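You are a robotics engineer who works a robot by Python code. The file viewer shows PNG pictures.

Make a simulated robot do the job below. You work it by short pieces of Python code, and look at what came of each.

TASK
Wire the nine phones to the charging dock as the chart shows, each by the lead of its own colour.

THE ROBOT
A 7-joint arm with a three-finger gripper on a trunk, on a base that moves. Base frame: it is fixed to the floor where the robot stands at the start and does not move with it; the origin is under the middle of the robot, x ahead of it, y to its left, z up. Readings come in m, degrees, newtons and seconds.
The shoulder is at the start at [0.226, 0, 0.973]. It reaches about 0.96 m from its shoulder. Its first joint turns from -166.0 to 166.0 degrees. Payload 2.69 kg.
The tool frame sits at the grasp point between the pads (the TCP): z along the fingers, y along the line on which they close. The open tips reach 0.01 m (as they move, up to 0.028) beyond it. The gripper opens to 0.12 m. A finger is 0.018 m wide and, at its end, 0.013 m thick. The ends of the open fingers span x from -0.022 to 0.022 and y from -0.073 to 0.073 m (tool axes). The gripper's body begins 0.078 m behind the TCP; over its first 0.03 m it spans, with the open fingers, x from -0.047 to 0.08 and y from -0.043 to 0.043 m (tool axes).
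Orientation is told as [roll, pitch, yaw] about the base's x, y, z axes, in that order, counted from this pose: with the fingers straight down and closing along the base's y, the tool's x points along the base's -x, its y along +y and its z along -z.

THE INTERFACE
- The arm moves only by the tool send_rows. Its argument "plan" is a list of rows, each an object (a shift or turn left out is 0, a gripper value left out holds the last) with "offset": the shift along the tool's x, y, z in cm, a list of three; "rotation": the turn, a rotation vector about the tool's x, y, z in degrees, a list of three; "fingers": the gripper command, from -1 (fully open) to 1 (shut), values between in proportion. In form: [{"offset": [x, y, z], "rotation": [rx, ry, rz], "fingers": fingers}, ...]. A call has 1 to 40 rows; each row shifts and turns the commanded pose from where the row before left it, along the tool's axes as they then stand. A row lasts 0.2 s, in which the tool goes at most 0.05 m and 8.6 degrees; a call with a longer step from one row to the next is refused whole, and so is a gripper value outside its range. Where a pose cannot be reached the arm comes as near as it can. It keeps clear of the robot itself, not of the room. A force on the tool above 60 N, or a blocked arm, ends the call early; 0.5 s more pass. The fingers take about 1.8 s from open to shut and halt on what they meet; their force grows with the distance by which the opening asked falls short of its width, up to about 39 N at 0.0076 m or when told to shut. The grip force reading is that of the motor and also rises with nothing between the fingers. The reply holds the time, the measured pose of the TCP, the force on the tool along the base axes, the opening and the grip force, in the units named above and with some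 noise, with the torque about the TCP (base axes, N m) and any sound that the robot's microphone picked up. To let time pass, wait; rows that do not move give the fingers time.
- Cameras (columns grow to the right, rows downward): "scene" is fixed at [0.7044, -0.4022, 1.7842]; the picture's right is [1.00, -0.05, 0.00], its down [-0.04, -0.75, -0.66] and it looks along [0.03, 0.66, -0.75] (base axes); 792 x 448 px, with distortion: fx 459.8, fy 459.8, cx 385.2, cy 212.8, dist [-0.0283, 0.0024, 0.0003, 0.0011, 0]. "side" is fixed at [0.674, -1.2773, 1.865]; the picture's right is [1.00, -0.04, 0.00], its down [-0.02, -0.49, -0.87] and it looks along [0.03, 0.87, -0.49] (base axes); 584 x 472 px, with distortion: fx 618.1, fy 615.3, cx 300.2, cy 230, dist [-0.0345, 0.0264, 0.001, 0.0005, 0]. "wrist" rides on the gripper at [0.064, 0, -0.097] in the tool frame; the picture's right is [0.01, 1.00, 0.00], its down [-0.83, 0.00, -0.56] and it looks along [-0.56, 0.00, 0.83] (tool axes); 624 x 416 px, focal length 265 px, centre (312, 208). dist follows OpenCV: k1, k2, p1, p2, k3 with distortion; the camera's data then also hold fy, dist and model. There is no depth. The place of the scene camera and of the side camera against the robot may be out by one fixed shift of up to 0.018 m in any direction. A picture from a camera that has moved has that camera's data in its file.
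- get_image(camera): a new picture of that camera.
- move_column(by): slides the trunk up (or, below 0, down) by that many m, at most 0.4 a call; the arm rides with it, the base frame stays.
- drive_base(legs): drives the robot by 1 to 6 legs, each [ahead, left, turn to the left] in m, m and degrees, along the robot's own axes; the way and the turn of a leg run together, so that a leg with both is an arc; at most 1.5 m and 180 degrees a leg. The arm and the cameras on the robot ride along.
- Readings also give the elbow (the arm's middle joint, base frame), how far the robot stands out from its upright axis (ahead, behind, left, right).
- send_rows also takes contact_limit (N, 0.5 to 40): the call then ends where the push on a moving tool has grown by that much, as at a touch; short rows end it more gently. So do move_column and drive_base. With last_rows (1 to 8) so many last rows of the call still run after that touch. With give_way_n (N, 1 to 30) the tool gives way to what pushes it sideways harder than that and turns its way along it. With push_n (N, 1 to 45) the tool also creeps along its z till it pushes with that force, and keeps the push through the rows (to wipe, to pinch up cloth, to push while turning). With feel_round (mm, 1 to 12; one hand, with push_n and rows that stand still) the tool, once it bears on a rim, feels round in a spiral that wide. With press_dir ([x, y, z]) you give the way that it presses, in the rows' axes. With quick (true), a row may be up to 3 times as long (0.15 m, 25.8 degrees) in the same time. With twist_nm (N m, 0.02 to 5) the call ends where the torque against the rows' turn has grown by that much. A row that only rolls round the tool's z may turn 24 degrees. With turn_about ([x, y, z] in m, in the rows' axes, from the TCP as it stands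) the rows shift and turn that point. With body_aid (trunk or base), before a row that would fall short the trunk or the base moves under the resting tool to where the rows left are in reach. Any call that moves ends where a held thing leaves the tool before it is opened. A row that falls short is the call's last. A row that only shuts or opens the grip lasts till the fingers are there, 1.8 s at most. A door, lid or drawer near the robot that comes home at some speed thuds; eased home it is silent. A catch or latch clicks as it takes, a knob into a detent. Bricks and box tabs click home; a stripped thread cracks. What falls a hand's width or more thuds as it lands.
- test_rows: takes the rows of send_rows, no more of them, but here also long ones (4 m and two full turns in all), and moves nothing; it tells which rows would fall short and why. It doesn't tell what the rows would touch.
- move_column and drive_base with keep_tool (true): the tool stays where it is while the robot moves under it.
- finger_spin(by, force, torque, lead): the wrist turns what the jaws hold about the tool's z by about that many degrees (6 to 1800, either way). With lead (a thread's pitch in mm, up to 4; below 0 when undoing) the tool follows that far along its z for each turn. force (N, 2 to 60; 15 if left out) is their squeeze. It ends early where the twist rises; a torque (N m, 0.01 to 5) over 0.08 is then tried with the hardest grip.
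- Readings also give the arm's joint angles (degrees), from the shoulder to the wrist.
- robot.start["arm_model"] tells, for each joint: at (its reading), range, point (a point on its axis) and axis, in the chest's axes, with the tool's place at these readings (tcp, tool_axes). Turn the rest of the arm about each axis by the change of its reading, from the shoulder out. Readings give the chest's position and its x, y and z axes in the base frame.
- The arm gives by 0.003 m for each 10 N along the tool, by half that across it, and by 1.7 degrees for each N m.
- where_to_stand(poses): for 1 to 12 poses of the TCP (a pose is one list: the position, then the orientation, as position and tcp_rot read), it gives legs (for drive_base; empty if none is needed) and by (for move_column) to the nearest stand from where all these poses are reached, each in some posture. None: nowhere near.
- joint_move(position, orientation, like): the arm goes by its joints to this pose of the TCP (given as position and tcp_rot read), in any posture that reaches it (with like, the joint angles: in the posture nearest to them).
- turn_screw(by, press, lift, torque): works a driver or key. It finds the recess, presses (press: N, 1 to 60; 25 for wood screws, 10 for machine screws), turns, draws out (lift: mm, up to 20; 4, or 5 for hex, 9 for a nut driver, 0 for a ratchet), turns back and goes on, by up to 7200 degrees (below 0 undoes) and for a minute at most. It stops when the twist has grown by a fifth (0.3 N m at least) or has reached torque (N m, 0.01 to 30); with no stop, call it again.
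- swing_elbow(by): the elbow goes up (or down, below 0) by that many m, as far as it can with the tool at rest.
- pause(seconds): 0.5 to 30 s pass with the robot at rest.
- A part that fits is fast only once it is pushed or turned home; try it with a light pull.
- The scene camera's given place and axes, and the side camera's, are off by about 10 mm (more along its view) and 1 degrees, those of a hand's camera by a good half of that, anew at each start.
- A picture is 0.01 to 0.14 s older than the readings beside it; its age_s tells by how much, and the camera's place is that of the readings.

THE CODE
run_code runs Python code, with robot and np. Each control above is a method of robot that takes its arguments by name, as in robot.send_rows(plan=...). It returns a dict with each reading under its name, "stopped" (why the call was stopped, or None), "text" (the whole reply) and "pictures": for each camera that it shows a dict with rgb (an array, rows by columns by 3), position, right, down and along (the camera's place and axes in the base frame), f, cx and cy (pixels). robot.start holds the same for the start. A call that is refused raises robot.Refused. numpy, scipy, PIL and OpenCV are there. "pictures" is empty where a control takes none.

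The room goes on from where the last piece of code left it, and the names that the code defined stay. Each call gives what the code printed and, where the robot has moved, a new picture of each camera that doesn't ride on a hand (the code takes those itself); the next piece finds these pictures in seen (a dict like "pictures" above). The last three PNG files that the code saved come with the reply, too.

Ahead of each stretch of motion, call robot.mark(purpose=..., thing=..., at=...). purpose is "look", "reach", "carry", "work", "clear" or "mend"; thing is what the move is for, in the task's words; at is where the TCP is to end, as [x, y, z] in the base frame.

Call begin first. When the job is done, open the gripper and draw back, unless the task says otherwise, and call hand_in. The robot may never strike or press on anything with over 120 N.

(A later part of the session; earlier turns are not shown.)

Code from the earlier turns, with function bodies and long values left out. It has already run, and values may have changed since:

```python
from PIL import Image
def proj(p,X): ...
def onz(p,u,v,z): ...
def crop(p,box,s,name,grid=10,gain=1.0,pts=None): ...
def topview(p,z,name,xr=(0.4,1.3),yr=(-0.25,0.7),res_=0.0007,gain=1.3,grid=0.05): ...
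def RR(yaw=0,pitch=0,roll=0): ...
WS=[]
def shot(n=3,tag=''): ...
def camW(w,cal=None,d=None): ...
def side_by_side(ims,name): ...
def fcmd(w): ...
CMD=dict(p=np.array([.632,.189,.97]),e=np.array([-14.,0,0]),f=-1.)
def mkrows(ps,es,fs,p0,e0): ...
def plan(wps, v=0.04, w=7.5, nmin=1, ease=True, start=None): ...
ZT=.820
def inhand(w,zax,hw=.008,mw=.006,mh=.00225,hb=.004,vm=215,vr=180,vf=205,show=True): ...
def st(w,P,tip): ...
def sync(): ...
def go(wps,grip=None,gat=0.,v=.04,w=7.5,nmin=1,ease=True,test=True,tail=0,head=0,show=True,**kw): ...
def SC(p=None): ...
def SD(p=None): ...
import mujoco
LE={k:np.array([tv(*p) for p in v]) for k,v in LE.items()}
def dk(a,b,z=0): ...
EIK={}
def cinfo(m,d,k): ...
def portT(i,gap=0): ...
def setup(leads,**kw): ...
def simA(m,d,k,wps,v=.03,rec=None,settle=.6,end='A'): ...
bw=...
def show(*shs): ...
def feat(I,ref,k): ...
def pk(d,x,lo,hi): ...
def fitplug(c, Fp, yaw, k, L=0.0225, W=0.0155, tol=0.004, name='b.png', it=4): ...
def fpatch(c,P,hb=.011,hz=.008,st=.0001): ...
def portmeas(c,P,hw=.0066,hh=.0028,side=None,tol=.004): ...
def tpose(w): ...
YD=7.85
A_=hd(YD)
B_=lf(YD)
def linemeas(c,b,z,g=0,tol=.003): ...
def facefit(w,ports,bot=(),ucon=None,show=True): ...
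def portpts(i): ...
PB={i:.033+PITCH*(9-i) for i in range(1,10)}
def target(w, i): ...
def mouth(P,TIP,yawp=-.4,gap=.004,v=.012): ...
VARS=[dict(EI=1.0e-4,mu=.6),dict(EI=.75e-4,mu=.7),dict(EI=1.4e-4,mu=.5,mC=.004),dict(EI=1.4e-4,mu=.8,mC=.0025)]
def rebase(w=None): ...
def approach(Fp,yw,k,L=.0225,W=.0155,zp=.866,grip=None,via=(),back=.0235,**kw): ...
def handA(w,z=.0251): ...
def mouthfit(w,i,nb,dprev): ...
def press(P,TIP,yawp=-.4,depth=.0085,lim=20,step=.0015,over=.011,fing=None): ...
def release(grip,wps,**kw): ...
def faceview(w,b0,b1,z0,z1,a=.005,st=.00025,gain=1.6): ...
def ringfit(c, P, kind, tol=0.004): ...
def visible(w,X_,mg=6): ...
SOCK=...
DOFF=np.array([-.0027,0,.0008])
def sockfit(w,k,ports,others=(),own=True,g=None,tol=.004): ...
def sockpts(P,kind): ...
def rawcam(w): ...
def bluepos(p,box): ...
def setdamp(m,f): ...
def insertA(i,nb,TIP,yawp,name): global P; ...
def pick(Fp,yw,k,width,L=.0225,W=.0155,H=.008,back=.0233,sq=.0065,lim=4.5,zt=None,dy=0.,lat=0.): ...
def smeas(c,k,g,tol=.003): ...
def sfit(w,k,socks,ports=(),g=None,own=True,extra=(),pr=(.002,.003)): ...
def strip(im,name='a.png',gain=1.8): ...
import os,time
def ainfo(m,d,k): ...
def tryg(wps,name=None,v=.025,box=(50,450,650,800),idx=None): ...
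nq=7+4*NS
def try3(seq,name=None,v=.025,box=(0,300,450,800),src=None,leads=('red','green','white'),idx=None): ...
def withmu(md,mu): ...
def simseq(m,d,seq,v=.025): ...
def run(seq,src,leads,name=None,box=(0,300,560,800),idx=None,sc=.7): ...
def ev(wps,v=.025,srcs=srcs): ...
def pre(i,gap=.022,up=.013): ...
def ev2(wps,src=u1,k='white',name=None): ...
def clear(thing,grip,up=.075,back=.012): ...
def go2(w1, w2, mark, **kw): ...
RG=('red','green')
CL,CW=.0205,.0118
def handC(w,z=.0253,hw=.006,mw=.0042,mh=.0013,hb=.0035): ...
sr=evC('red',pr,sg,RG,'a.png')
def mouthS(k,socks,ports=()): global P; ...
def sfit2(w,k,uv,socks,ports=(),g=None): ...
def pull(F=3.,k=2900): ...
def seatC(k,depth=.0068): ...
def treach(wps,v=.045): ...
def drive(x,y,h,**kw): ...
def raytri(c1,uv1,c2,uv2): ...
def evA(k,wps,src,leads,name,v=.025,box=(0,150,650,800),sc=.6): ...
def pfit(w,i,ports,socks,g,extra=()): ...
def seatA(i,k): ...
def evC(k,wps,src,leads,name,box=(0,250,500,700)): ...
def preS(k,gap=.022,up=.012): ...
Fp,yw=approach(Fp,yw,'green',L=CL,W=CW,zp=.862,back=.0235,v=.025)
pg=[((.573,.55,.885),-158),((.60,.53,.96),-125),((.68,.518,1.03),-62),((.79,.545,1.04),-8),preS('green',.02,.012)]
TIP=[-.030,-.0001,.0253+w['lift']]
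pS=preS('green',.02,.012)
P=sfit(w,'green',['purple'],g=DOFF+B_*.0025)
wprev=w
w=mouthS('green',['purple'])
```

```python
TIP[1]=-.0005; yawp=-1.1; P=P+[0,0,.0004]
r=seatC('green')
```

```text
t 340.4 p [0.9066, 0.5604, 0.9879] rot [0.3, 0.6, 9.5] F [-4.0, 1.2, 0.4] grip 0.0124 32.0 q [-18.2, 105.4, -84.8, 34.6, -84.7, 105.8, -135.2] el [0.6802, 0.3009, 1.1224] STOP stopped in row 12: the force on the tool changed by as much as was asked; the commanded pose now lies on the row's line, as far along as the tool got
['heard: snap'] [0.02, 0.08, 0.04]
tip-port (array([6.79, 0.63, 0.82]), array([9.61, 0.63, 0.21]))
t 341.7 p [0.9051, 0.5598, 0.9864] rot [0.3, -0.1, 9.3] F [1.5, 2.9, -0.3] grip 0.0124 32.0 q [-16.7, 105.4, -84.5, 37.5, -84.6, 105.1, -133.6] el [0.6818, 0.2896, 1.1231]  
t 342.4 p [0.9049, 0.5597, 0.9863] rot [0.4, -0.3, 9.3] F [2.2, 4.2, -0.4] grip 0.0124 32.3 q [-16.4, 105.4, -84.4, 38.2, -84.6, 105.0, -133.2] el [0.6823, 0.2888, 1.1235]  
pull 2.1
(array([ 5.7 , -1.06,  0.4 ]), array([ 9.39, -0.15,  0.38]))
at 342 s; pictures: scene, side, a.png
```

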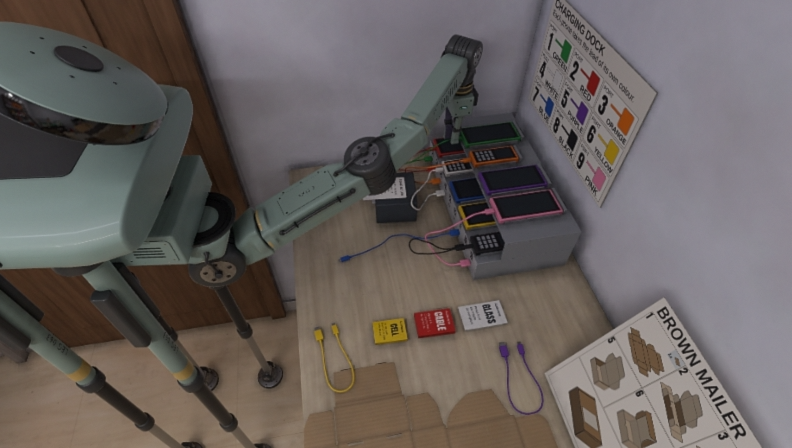

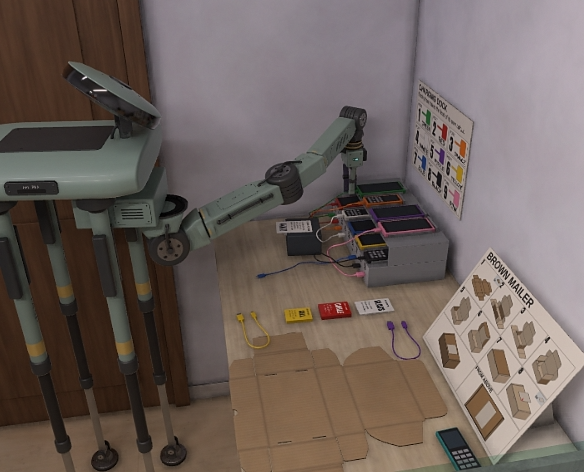

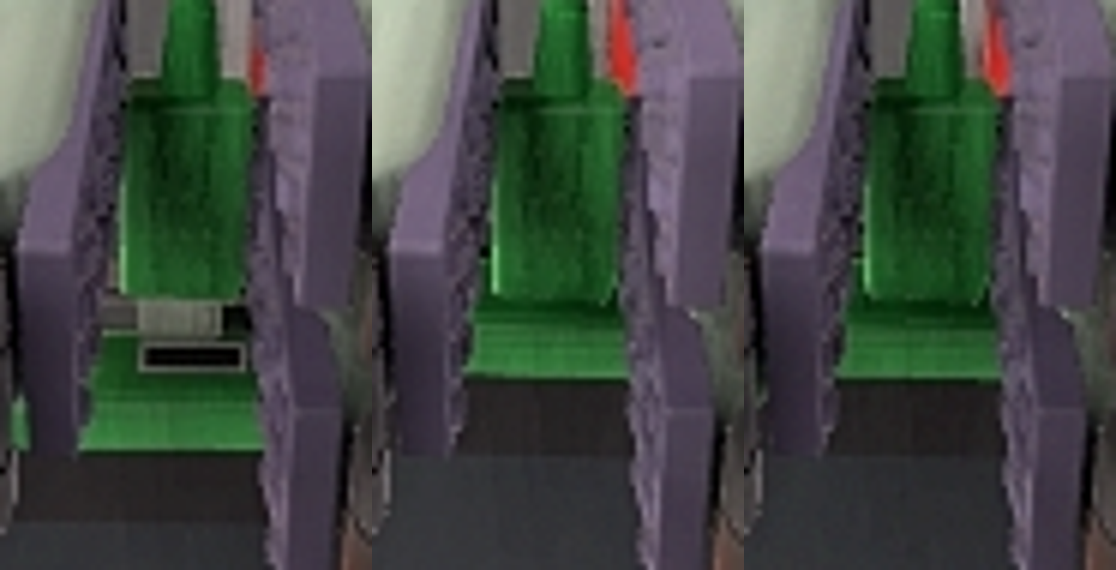

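```python
c=camW(WS[57]); a_=onz(c,146,305,ZT+.006); b_=onz(c,111,288,ZT+.008); print('yellow',a_,b_,np.degrees(np.arctan2(*(b_-a_)[1::-1])))
c=camW(WS[58]); a_=onz(c,15,103,ZT+.006); b_=onz(c,39,105,ZT+.008); print('purple',a_,b_,np.degrees(np.arctan2(*(b_-a_)[1::-1])))
topview(SC(),ZT+.004,'a.png',xr=(.48,1.1),yr=(-.2,.45),res_=.0006)
def tlong(wps):
    p=CMD['p']; R=RR(*CMD['e']); rows=[]; e0=CMD['e'][0]
    ps,es=plan(wps,v=.09,w=20,ease=False); rows=mkrows(ps,es,[None]*len(ps),CMD['p'],CMD['e']); return len(rows),robot.test_rows(plan=rows)['text']
for nb in [(.068,.18),(.06,.14),(.05,.10)]:
    off=np.array([.1356-nb[0],.1568-nb[1],0])
    print(nb,tlong([((.85,.5,1.04),0),(np.array([.68,.2,1.0])+off,-150),(np.array([.57,.06,.95])+off,-250),(np.array([.558,.05,.845])+off,-255)]))
```

```text
yellow [0.5647 0.0576 0.826 ] [0.5567 0.084  0.828 ] 106.95048653618117
purple [0.9559 0.002  0.826 ] [0.9537 0.026  0.828 ] 95.37157197411027
(0.068, 0.18) (15, 'every row is in reach')
(0.06, 0.14) (15, 'every row is in reach')
(0.05, 0.1) (15, 'every row is in reach')
at 342 s; pictures: scene, side, a.png
```

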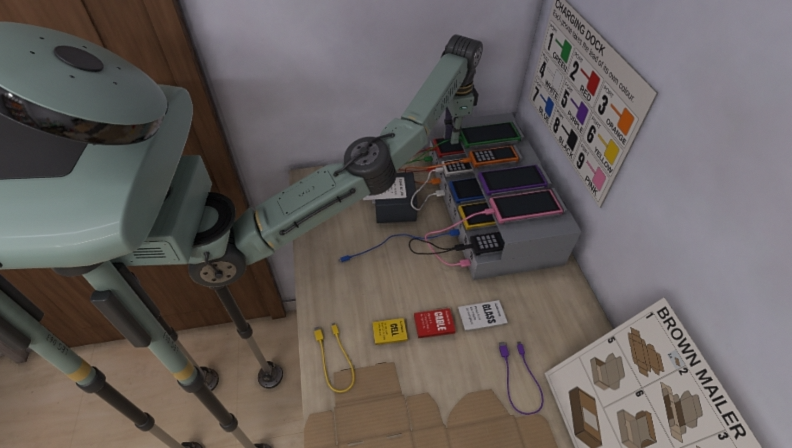

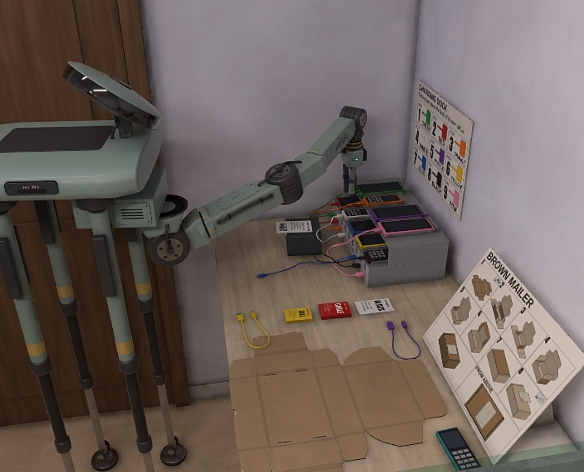

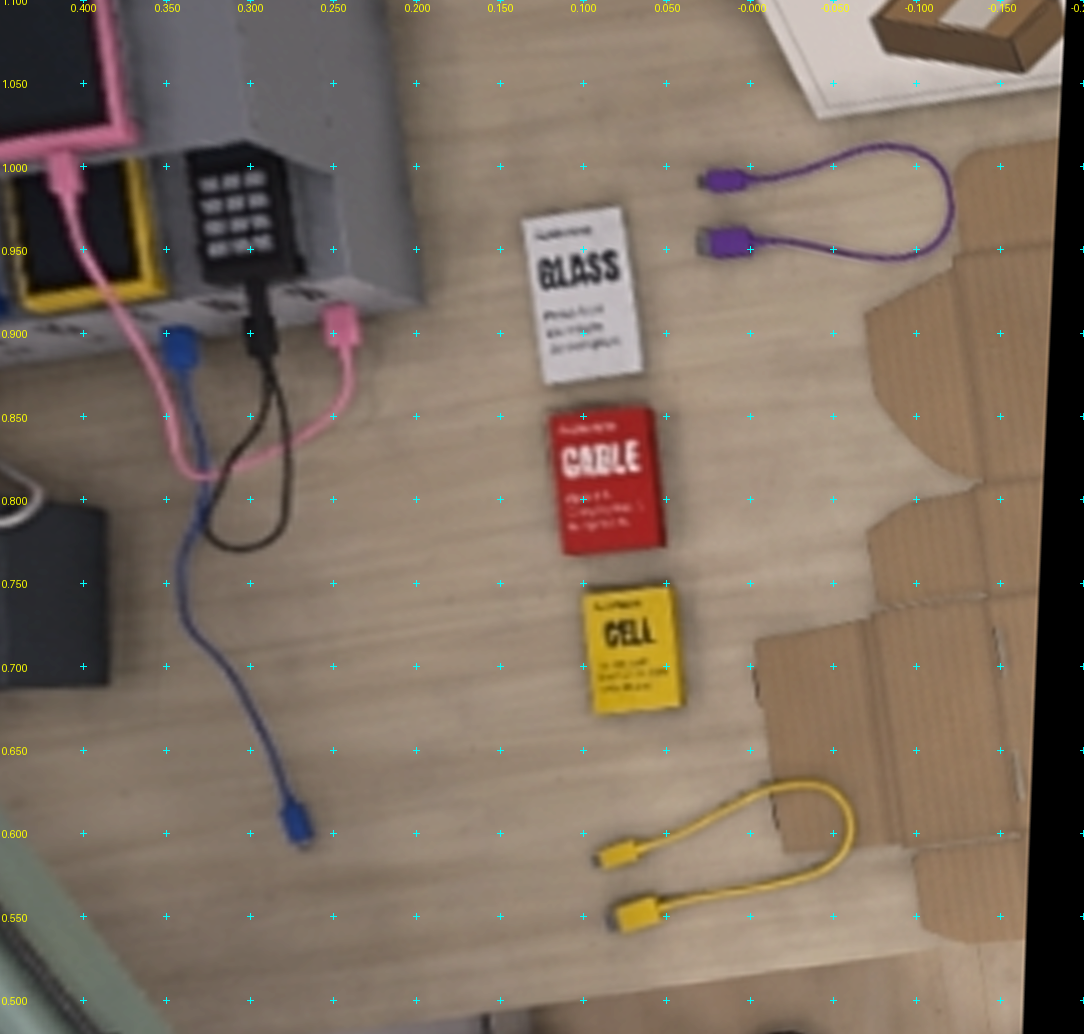

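```python
p0=CMD['p'].copy()
robot.mark(purpose='clear',thing='green lead',at=[float(x) for x in p0+[-.035,-.035,.06]])
r=go([(p0+[0,0,.02]-A_*.001,None),(p0+[0,0,.045]-A_*.014,None),(p0+[-.035,-.035,.06],0)],grip=fcmd(.026),head=1)
robot.mark(purpose='reach',thing='yellow lead big plug',at=[.56,.058,.848])
r=drive(.065,.17,0.)
r=go([((.73,.38,1.035),-75),((.65,.20,1.0),-165),((.575,.075,.955),-235),((.56,.057,.912),-255)],w=8.3)
if r:
    w=shot(4,'h'); crop(w,(0,0,624,330),2,'a.png',grid=50,gain=1.5)
    Fp,yw=fitplug(camW(w),[.554,.082,ZT+.008],105,'yellow',tol=.006)
```

```text
t 344.7 p [0.8691, 0.5237, 1.048] rot [-0.1, 0.0, -0.1] F [0.1, -0.7, -0.6] grip 0.0259 0.0 q [-7.9, 110.2, -80.2, 52.0, -79.5, 110.0, -116.3] el [0.6868, 0.2384, 1.1513]  
t 346.2 p [0.7985, 0.5371, 1.0473] rot [-0.2, 0.1, 0.0] F [-1.0, 0.0, 0.1] grip 0.0259 0.1 q [-8.0, 110.2, -80.2, 51.8, -79.5, 110.1, -116.4] el [0.6157, 0.2516, 1.1537]  
[-0.07050000000000001, 0.012800000000000006, 0.0] [0.0638, 0.1632, 0.3] []
t 353.3 p [0.5586, 0.0573, 0.912] rot [-0.2, -0.1, 104.9] F [-0.3, -0.6, -0.1] grip 0.0259 0.1 q [98.2, 108.4, -71.8, 139.5, -64.5, 87.1, 119.0] el [0.2728, -0.1725, 1.1488]  
front [0.5501 0.0749 0.828 ] yaw 107.5 W 0.0173 L 0.0252 scatter 0.00002
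at 353 s; pictures: scene, side, a.png, b.png
```

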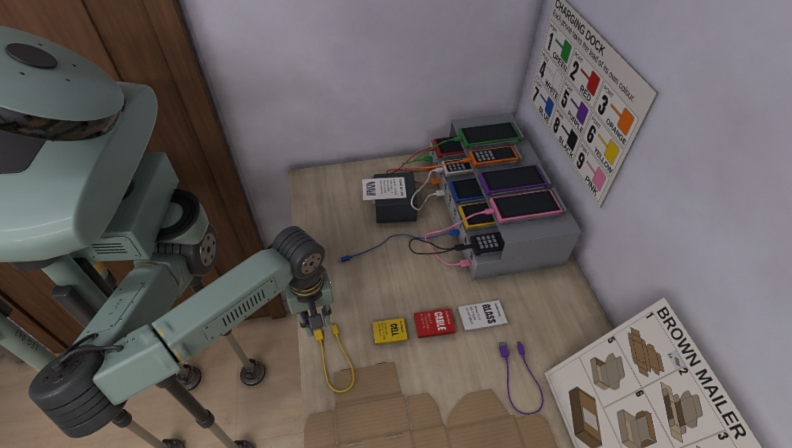

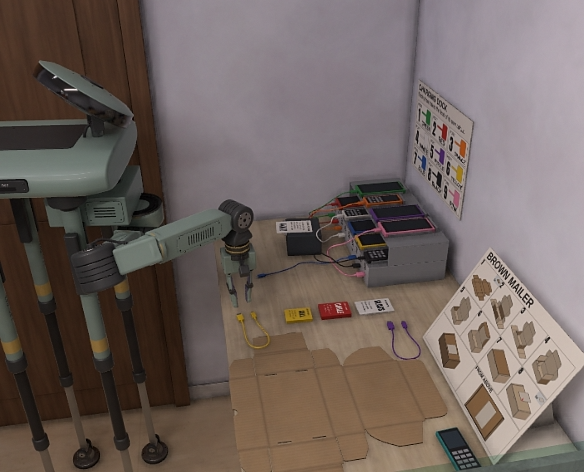

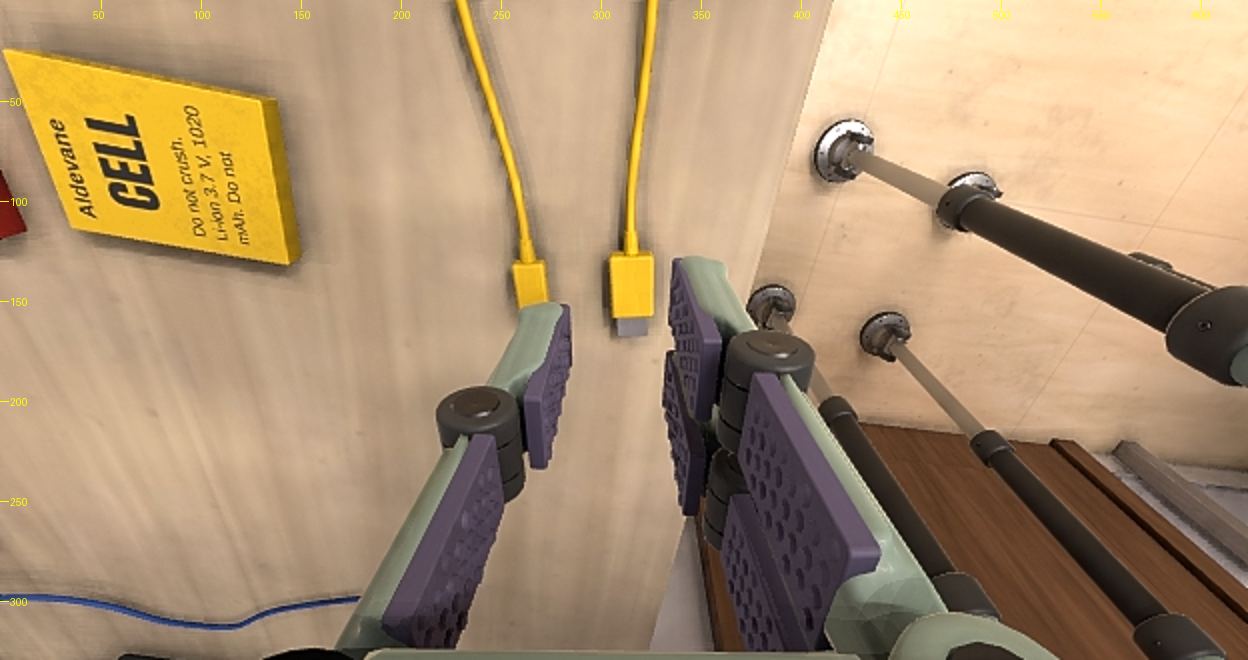

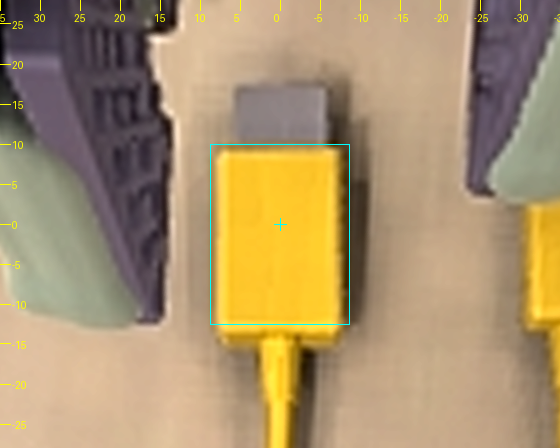

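```python
Fp,yw=approach(Fp,yw,'yellow',zp=.863,back=.0242,v=.025)
w=pick(Fp,yw,'yellow',.0155,back=.0242)
crop(w,(250,120,370,250),6,'a.png',gain=1.4); TIP=handA(w,z=.0245+w['lift']); o=inhand(w,.0245)
```

```text
t 354.2 p [0.5562, 0.052, 0.8657] rot [-0.1, -0.2, 107.6] F [-0.2, 0.8, -0.7] grip 0.0259 0.0 q [98.3, 105.7, -79.4, 141.9, -71.9, 83.9, 116.8] el [0.2764, -0.1754, 1.1297]  
front [0.5491 0.076  0.828 ] yaw -249.6 W 0.0161 L 0.0256 scatter 0.00033
t 356.4 p [0.559, 0.0513, 0.8475] rot [0.0, 0.1, 110.2] F [0.2, -0.1, -0.3] grip 0.0259 0.1 q [97.3, 104.8, -82.9, 142.2, -75.3, 82.7, 114.9] el [0.2813, -0.1786, 1.1257] STOP stopped in row 8: the force on the tool changed by as much as was asked; the commanded pose now lies on the row's line, as far along as the tool got
front [0.55   0.0754 0.8285] yaw -255.7 W 0.0176 L 0.0261 scatter 0.00015
front in hand [-0.0245 -0.0004  0.0204] yaw -366.0
t 357.3 p [0.559, 0.0513, 0.8475] rot [0.0, 0.1, 110.2] F [-0.5, 0.5, -0.1] grip 0.0165 31.7 q [97.3, 104.8, -82.9, 142.2, -75.3, 82.7, 114.9] el [0.2813, -0.1786, 1.1257]  
front v 212.7 x -0.0246 metal y 0.0002
metal 296.5 321.1 [-0.0275  0.0002  0.0223] w 0.0144
rear 294.5 323.7 [-0.0037  0.0001  0.021 ] w 0.0155
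front 293.7 321.4 [-0.0196 -0.0006  0.021 ] w 0.0157
at 357 s; pictures: scene, side, b.png, a.png
```

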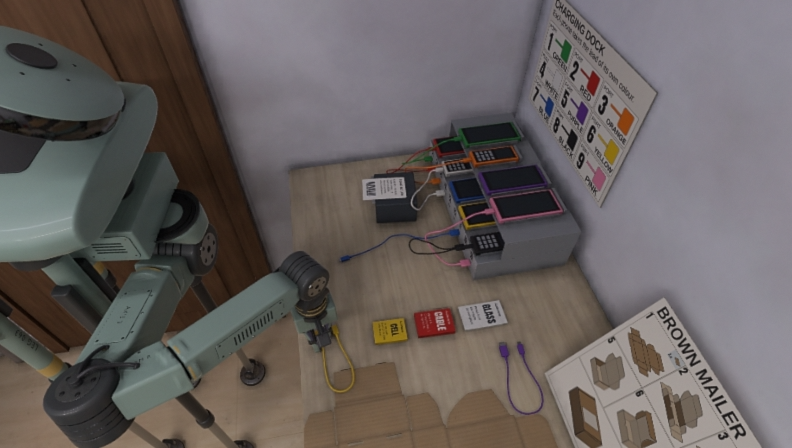

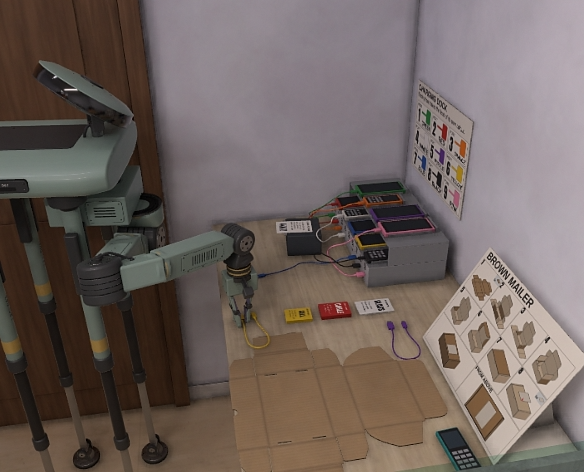

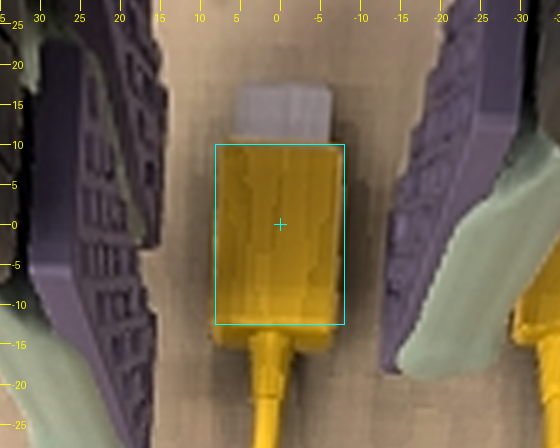

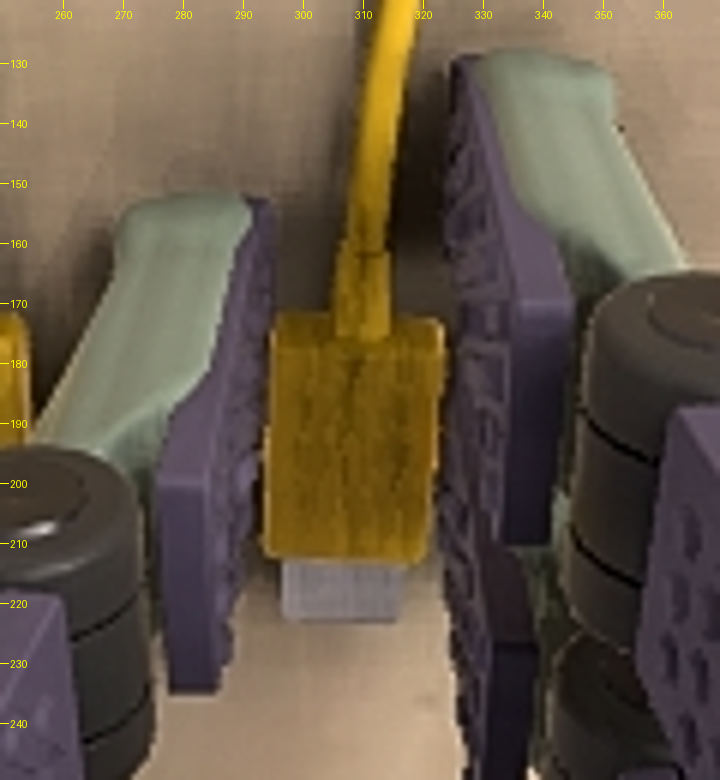

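```python
TIPy=[-.0338,-.0012,.0245]; yawp=-2.7
print(LE['yellow'],LE['purple'],bw)
YB=('blue','yellow'); yb={}
t0=time.time()
for i,va in enumerate(VARS):
    EIK['blue']=.7e-4/va['EI']; m,d=setup(list(YB),**va); setdamp(m,.02)
    if i==0:
        simA(m,d,'blue',[((.6,.57,.9),5),((.58,.52,1.09),8),((.6,.36,1.1),8),((.63,.29,1.1),8),((.73,.30,1.0),8),pre(7),(portT(7),YD)],v=.02); simseq(m,d,[('blue',[((.62,.277,.85),-160)],{'rel':True,'end':'C'})]); qb=d.qpos[:nq].copy(); mp=d.mocap_pos[0].copy(); mq=d.mocap_quat[0].copy()
    else:
        d.qpos[:nq]=qb; d.mocap_pos[0]=mp; d.mocap_quat[0]=mq; d.eq_active[0]=1; d.qvel[:]=0; mujoco.mj_step(m,d,200)
    yb[i]=(m,d); print(cinfo(m,d,'blue'),ainfo(m,d,'yellow'))
py=[((.56,.05,.89),-249),((.58,.04,1.02),-235),((.61,.07,1.14),-190),((.64,.16,1.15),-110),((.645,.28,1.14),-30),((.655,.33,1.11),5),((.73,.345,1.01),10),((.81,.357,.925),10),pre(6,.016)]
ry=evA('yellow',py+[(portT(6),YD)],yb,YB,'a.png',box=(150,250,850,800),sc=.55); print(time.time()-t0)
rebase(); print(tlong(py))
```

```text
[[ 0.5575  0.049 ]
 [ 0.5625  0.025 ]
 [ 0.5685 -0.01  ]
 [ 0.576  -0.0425]
 [ 0.5885 -0.06  ]
 [ 0.6075 -0.066 ]
 [ 0.626  -0.0575]
 [ 0.6325 -0.0375]
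 [ 0.6235 -0.0075]
 [ 0.605   0.03  ]
 [ 0.593   0.064 ]] [[ 0.958 -0.003]
 [ 0.955 -0.03 ]
 [ 0.949 -0.06 ]
 [ 0.947 -0.09 ]
 [ 0.957 -0.115]
 [ 0.98  -0.123]
 [ 1.004 -0.111]
 [ 1.014 -0.085]
 [ 1.007 -0.05 ]
 [ 0.998 -0.02 ]
 [ 0.996  0.002]] [([0.605, 0.562, 0.93], None), ([0.612, 0.52, 1.1], None), ([0.625, 0.42, 1.135], -27.5), ([0.65, 0.32, 1.125], -55), ([0.665, 0.31, 1.08], -55), ([0.715, 0.335, 1.02], -33.0), ([0.78, 0.325, 0.95], -3)]
(array([0.611, 0.273, 0.823]), array([-0.296,  0.117]), 'hd', -159, 'up', np.float64(1.0)) (array([0.555, 0.06 , 0.824]), 102, np.float64(1.0))
(array([0.611, 0.273, 0.823]), array([-0.296,  0.117]), 'hd', -159, 'up', np.float64(1.0)) (array([0.555, 0.06 , 0.824]), 102, np.float64(1.0))
(array([0.611, 0.273, 0.823]), array([-0.296,  0.117]), 'hd', -159, 'up', np.float64(1.0)) (array([0.555, 0.06 , 0.824]), 102, np.float64(1.0))
(array([0.612, 0.273, 0.823]), array([-0.296,  0.117]), 'hd', -159, 'up', np.float64(1.0)) (array([0.555, 0.06 , 0.824]), 102, np.float64(1.0))
0 label 0.048 bl C[0.614 0.273 0.823] h-160 u1.0 ye C[0.662 0.298 0.825] h-169 u-1.0
1 label 0.052 bl C[0.614 0.273 0.823] h-158 u1.0 ye C[0.644 0.301 0.823] h-171 u-1.0
2 label 0.048 bl C[0.613 0.273 0.823] h-159 u1.0 ye C[0.662 0.309 0.825] h-175 u-1.0
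3 label 0.043 bl C[0.616 0.273 0.823] h-161 u1.0 ye C[0.686 0.306 0.827] h-171 u-0.9
27.734787702560425
(18, "would fall short: row 4, 5, 6, 7 (row 4: the arm would meet the robot's body; short by 0.006 m and 2.0 degrees; another posture of the arm reaches the last pose; with body_aid the robot looks for a place from which the rows are in reach)")
at 357 s; pictures: scene, side, a.png
```

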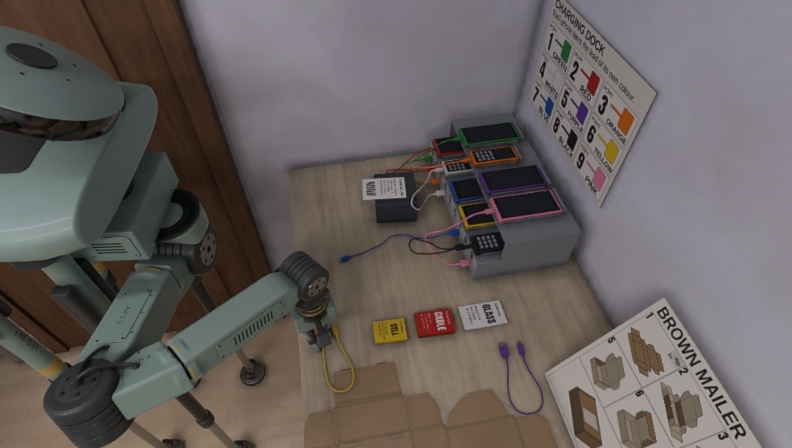

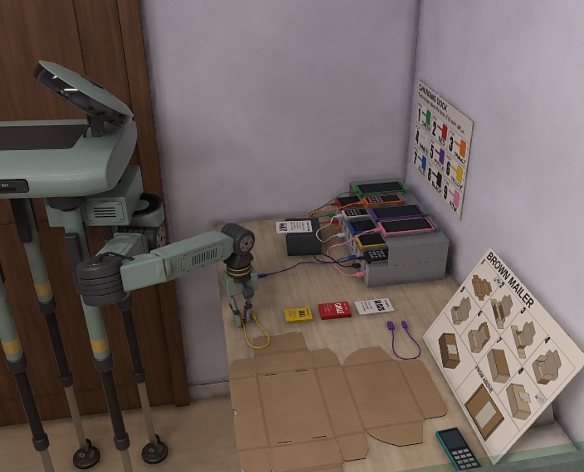

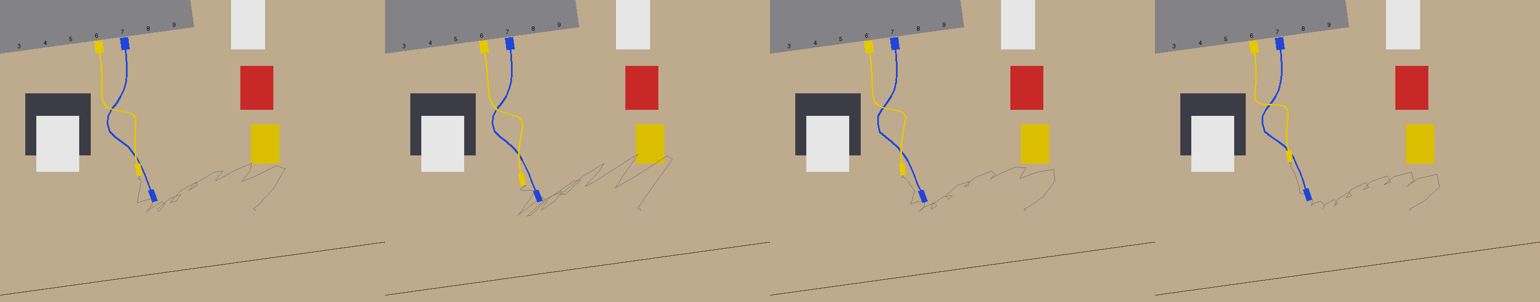

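```python
hy=[((.562,.053,.89),-249),((.60,.07,1.02),-235),((.635,.11,1.13),-190)]
pyR=hy+[((.66,.16,1.14),-110),((.67,.20,1.135),-30),((.675,.225,1.105),5),((.74,.29,1.01),10),((.81,.352,.93),10),pre(6,.016)]
pyL=hy+[((.645,.20,1.145),-110),((.635,.31,1.14),-30),((.63,.37,1.11),5),((.72,.365,1.01),10),((.81,.36,.925),10),pre(6,.016)]
print(tlong(pyR),tlong(pyL))
ryR=evA('yellow',pyR+[(portT(6),YD)],yb,YB,'a.png',box=(150,250,850,800),sc=.55)
ryL=evA('yellow',pyL+[(portT(6),YD)],yb,YB,'b.png',box=(150,250,850,800),sc=.55)
```

```text
(18, 'every row is in reach') (18, 'every row is in reach')
0 label 0.051 bl C[0.614 0.273 0.823] h-158 u1.0 ye C[0.693 0.231 0.823] h-117 u1.0
1 label 0.057 bl C[0.614 0.273 0.823] h-158 u1.0 ye C[0.675 0.223 0.823] h-126 u1.0
2 label 0.034 bl C[0.614 0.273 0.823] h-159 u1.0 ye C[0.691 0.235 0.823] h-118 u1.0
3 label 0.029 bl C[0.615 0.272 0.823] h-158 u1.0 ye C[0.696 0.233 0.823] h-116 u1.0
0 label 0.03 bl C[0.614 0.273 0.823] h-158 u1.0 ye C[0.626 0.336 0.827] h-178 u-0.3
1 label 0.03 bl C[0.614 0.273 0.823] h-158 u1.0 ye C[0.607 0.347 0.826] h179 u0.0
2 label 0.046 bl C[0.613 0.273 0.823] h-159 u1.0 ye C[0.649 0.332 0.825] h178 u-1.0
3 label 0.053 bl C[0.615 0.272 0.823] h-158 u1.0 ye C[0.679 0.327 0.826] h173 u-1.0
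at 357 s; pictures: scene, side, a.png, b.png
```

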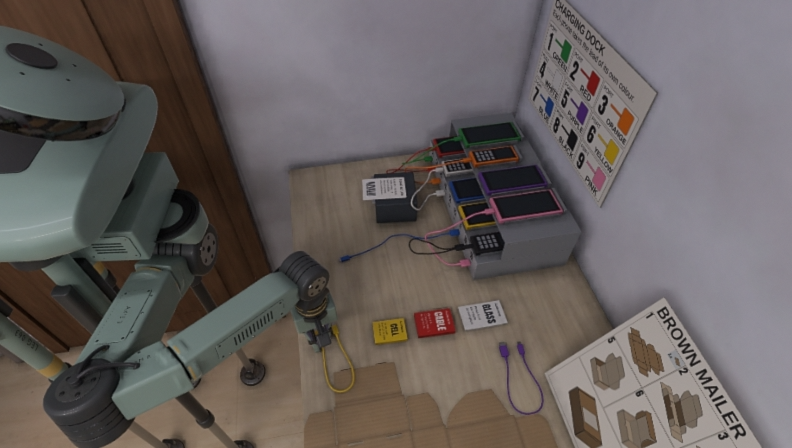

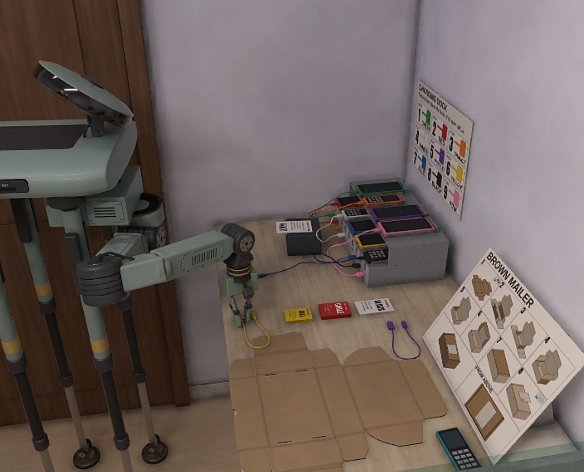

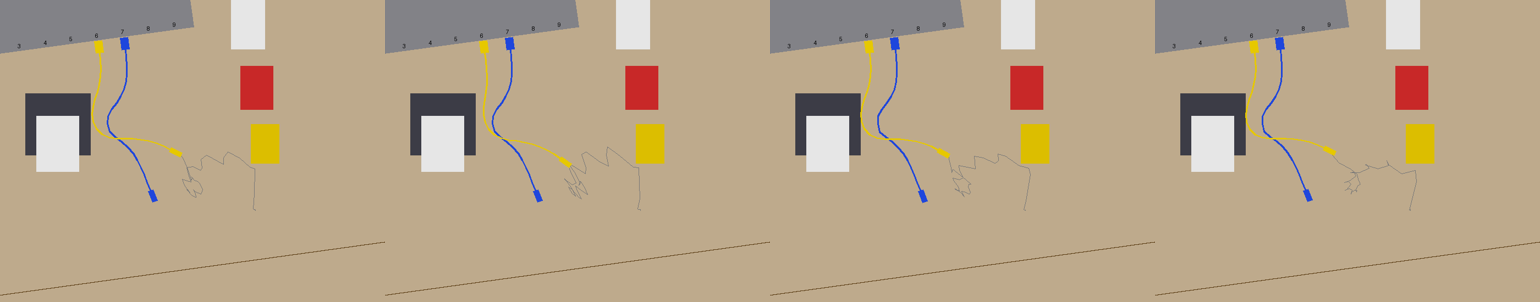

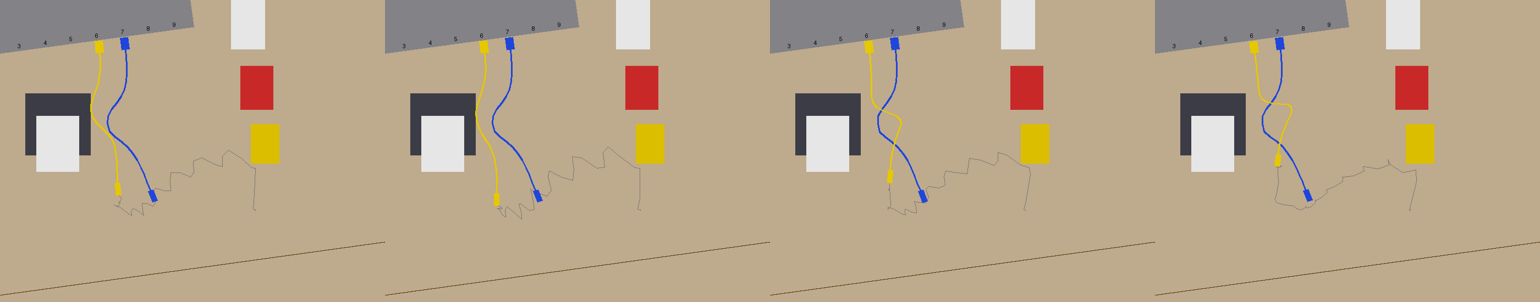

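```python
pyR=[((.561,.056,.89),-249),((.595,.095,1.02),-238),((.625,.145,1.13),-195),((.655,.175,1.14),-110),((.67,.20,1.135),-30),((.675,.225,1.105),5)]
robot.mark(purpose='carry',thing='yellow lead big plug to port 6',at=[float(x) for x in pre(6,.016)[0]])
r=go(pyR,v=.025,w=8.0)
if r:
    w=shot(3,'apex'); crop(w,(0,0,624,330),2,'a.png',grid=50,gain=1.5)
    crop(SD(),(190,160,420,350),5,'c.png',gain=1.3,grid=20)
```

```text
t 365.7 p [0.6739, 0.2226, 1.1063] rot [-0.3, 0.0, 2.7] F [0.5, -0.4, -0.3] grip 0.0165 33.0 q [50.3, 112.3, -56.7, 103.6, -58.0, 114.1, -115.7] el [0.523, -0.0585, 1.1803]  
t 366.4 p [0.6741, 0.2246, 1.1038] rot [-0.3, -0.1, 4.7] F [-0.8, 0.3, 0.7] grip 0.0165 32.6 q [50.8, 113.4, -57.7, 103.8, -57.4, 112.7, -118.1] el [0.5175, -0.0608, 1.184]
at 366 s; pictures: scene, side, a.png, c.png
```

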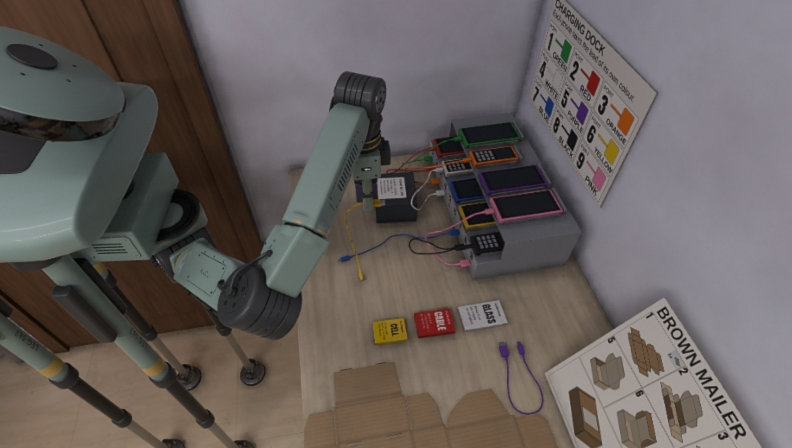

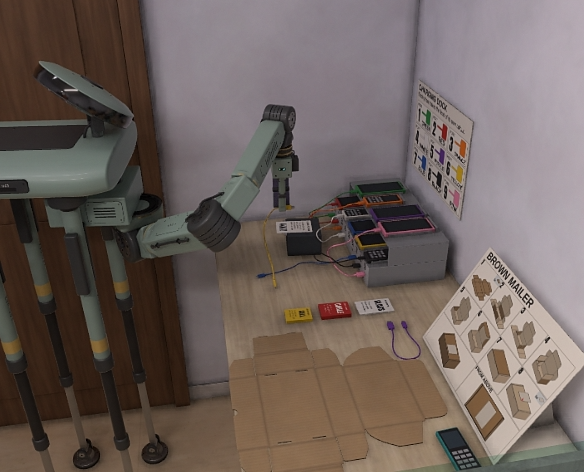

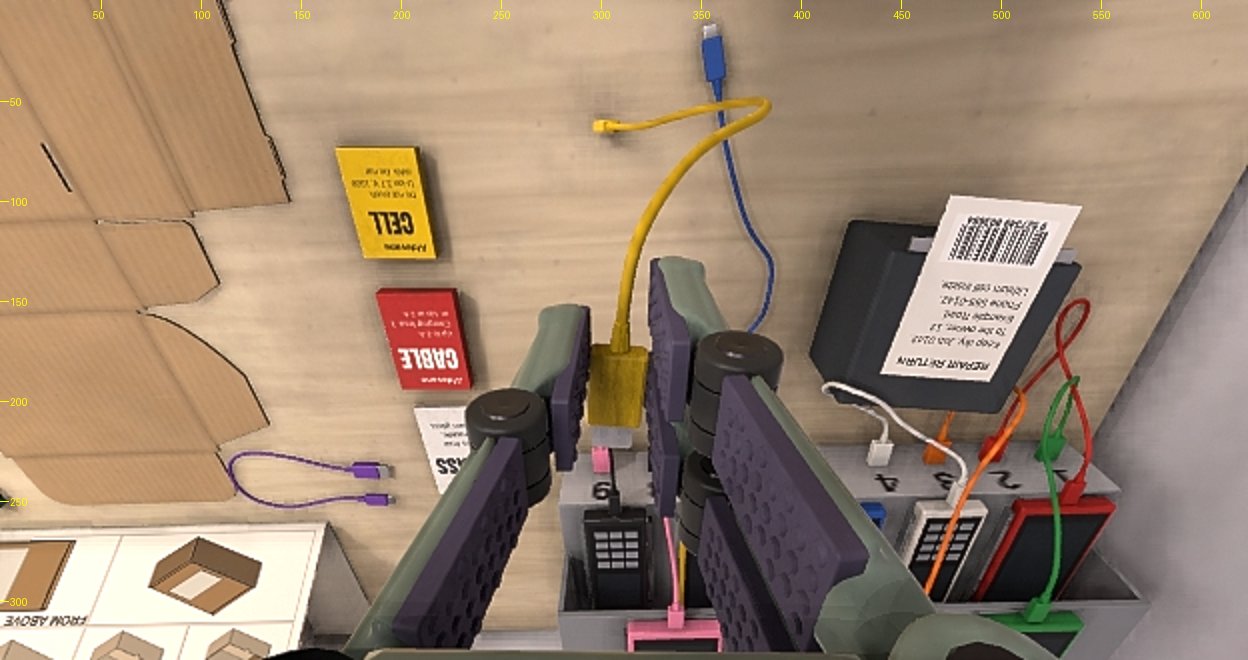

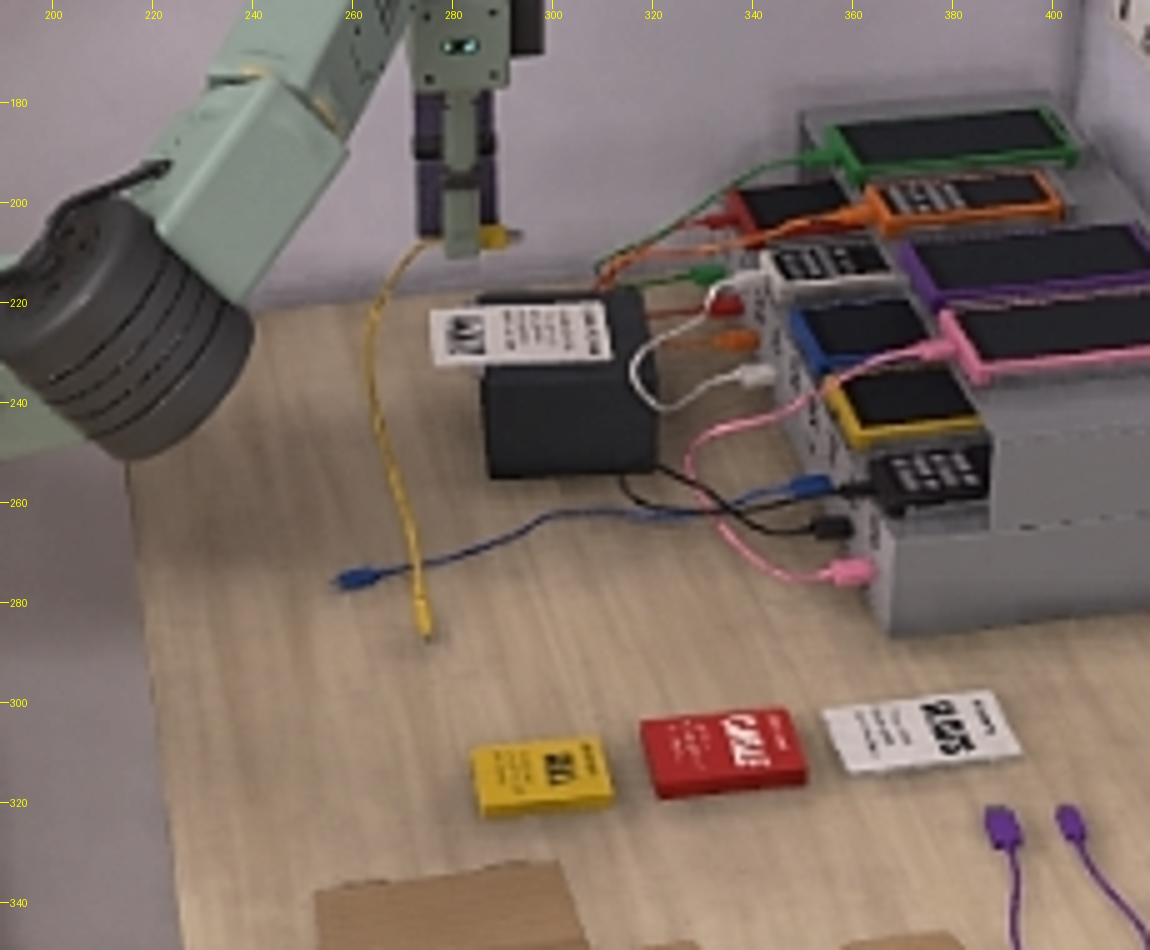

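```python
TIP=TIPy; pp=pre(6,.018)
r=go([((.74,.29,1.01),10),((.81,.352,.93),10.5),(pp[0]+B_*.002,YD-yawp)],v=.025)
w=shot(4,'pre6'); crop(w,(0,0,624,330),2,'a.png',grid=50,gain=1.5,pts=[proj(camW(w),dk(0,PB[i],.0267)+DOFF+B_*.002) for i in (5,6)]+[proj(camW(w),dk(*SOCK[k])+DOFF+B_*.002) for k in ('blue','yellow')])
crop(SD(),(190,160,420,350),5,'c.png',gain=1.3,grid=20)
```

```text
t 369.9 p [0.8419, 0.3647, 0.8869] rot [-0.5, -0.2, 10.5] F [0.0, 0.6, 0.0] grip 0.0165 33.0 q [21.4, 98.9, -85.7, 80.7, -82.3, 95.9, -130.2] el [0.6343, 0.0785, 1.0808]
at 370 s; pictures: scene, side, a.png, c.png
```

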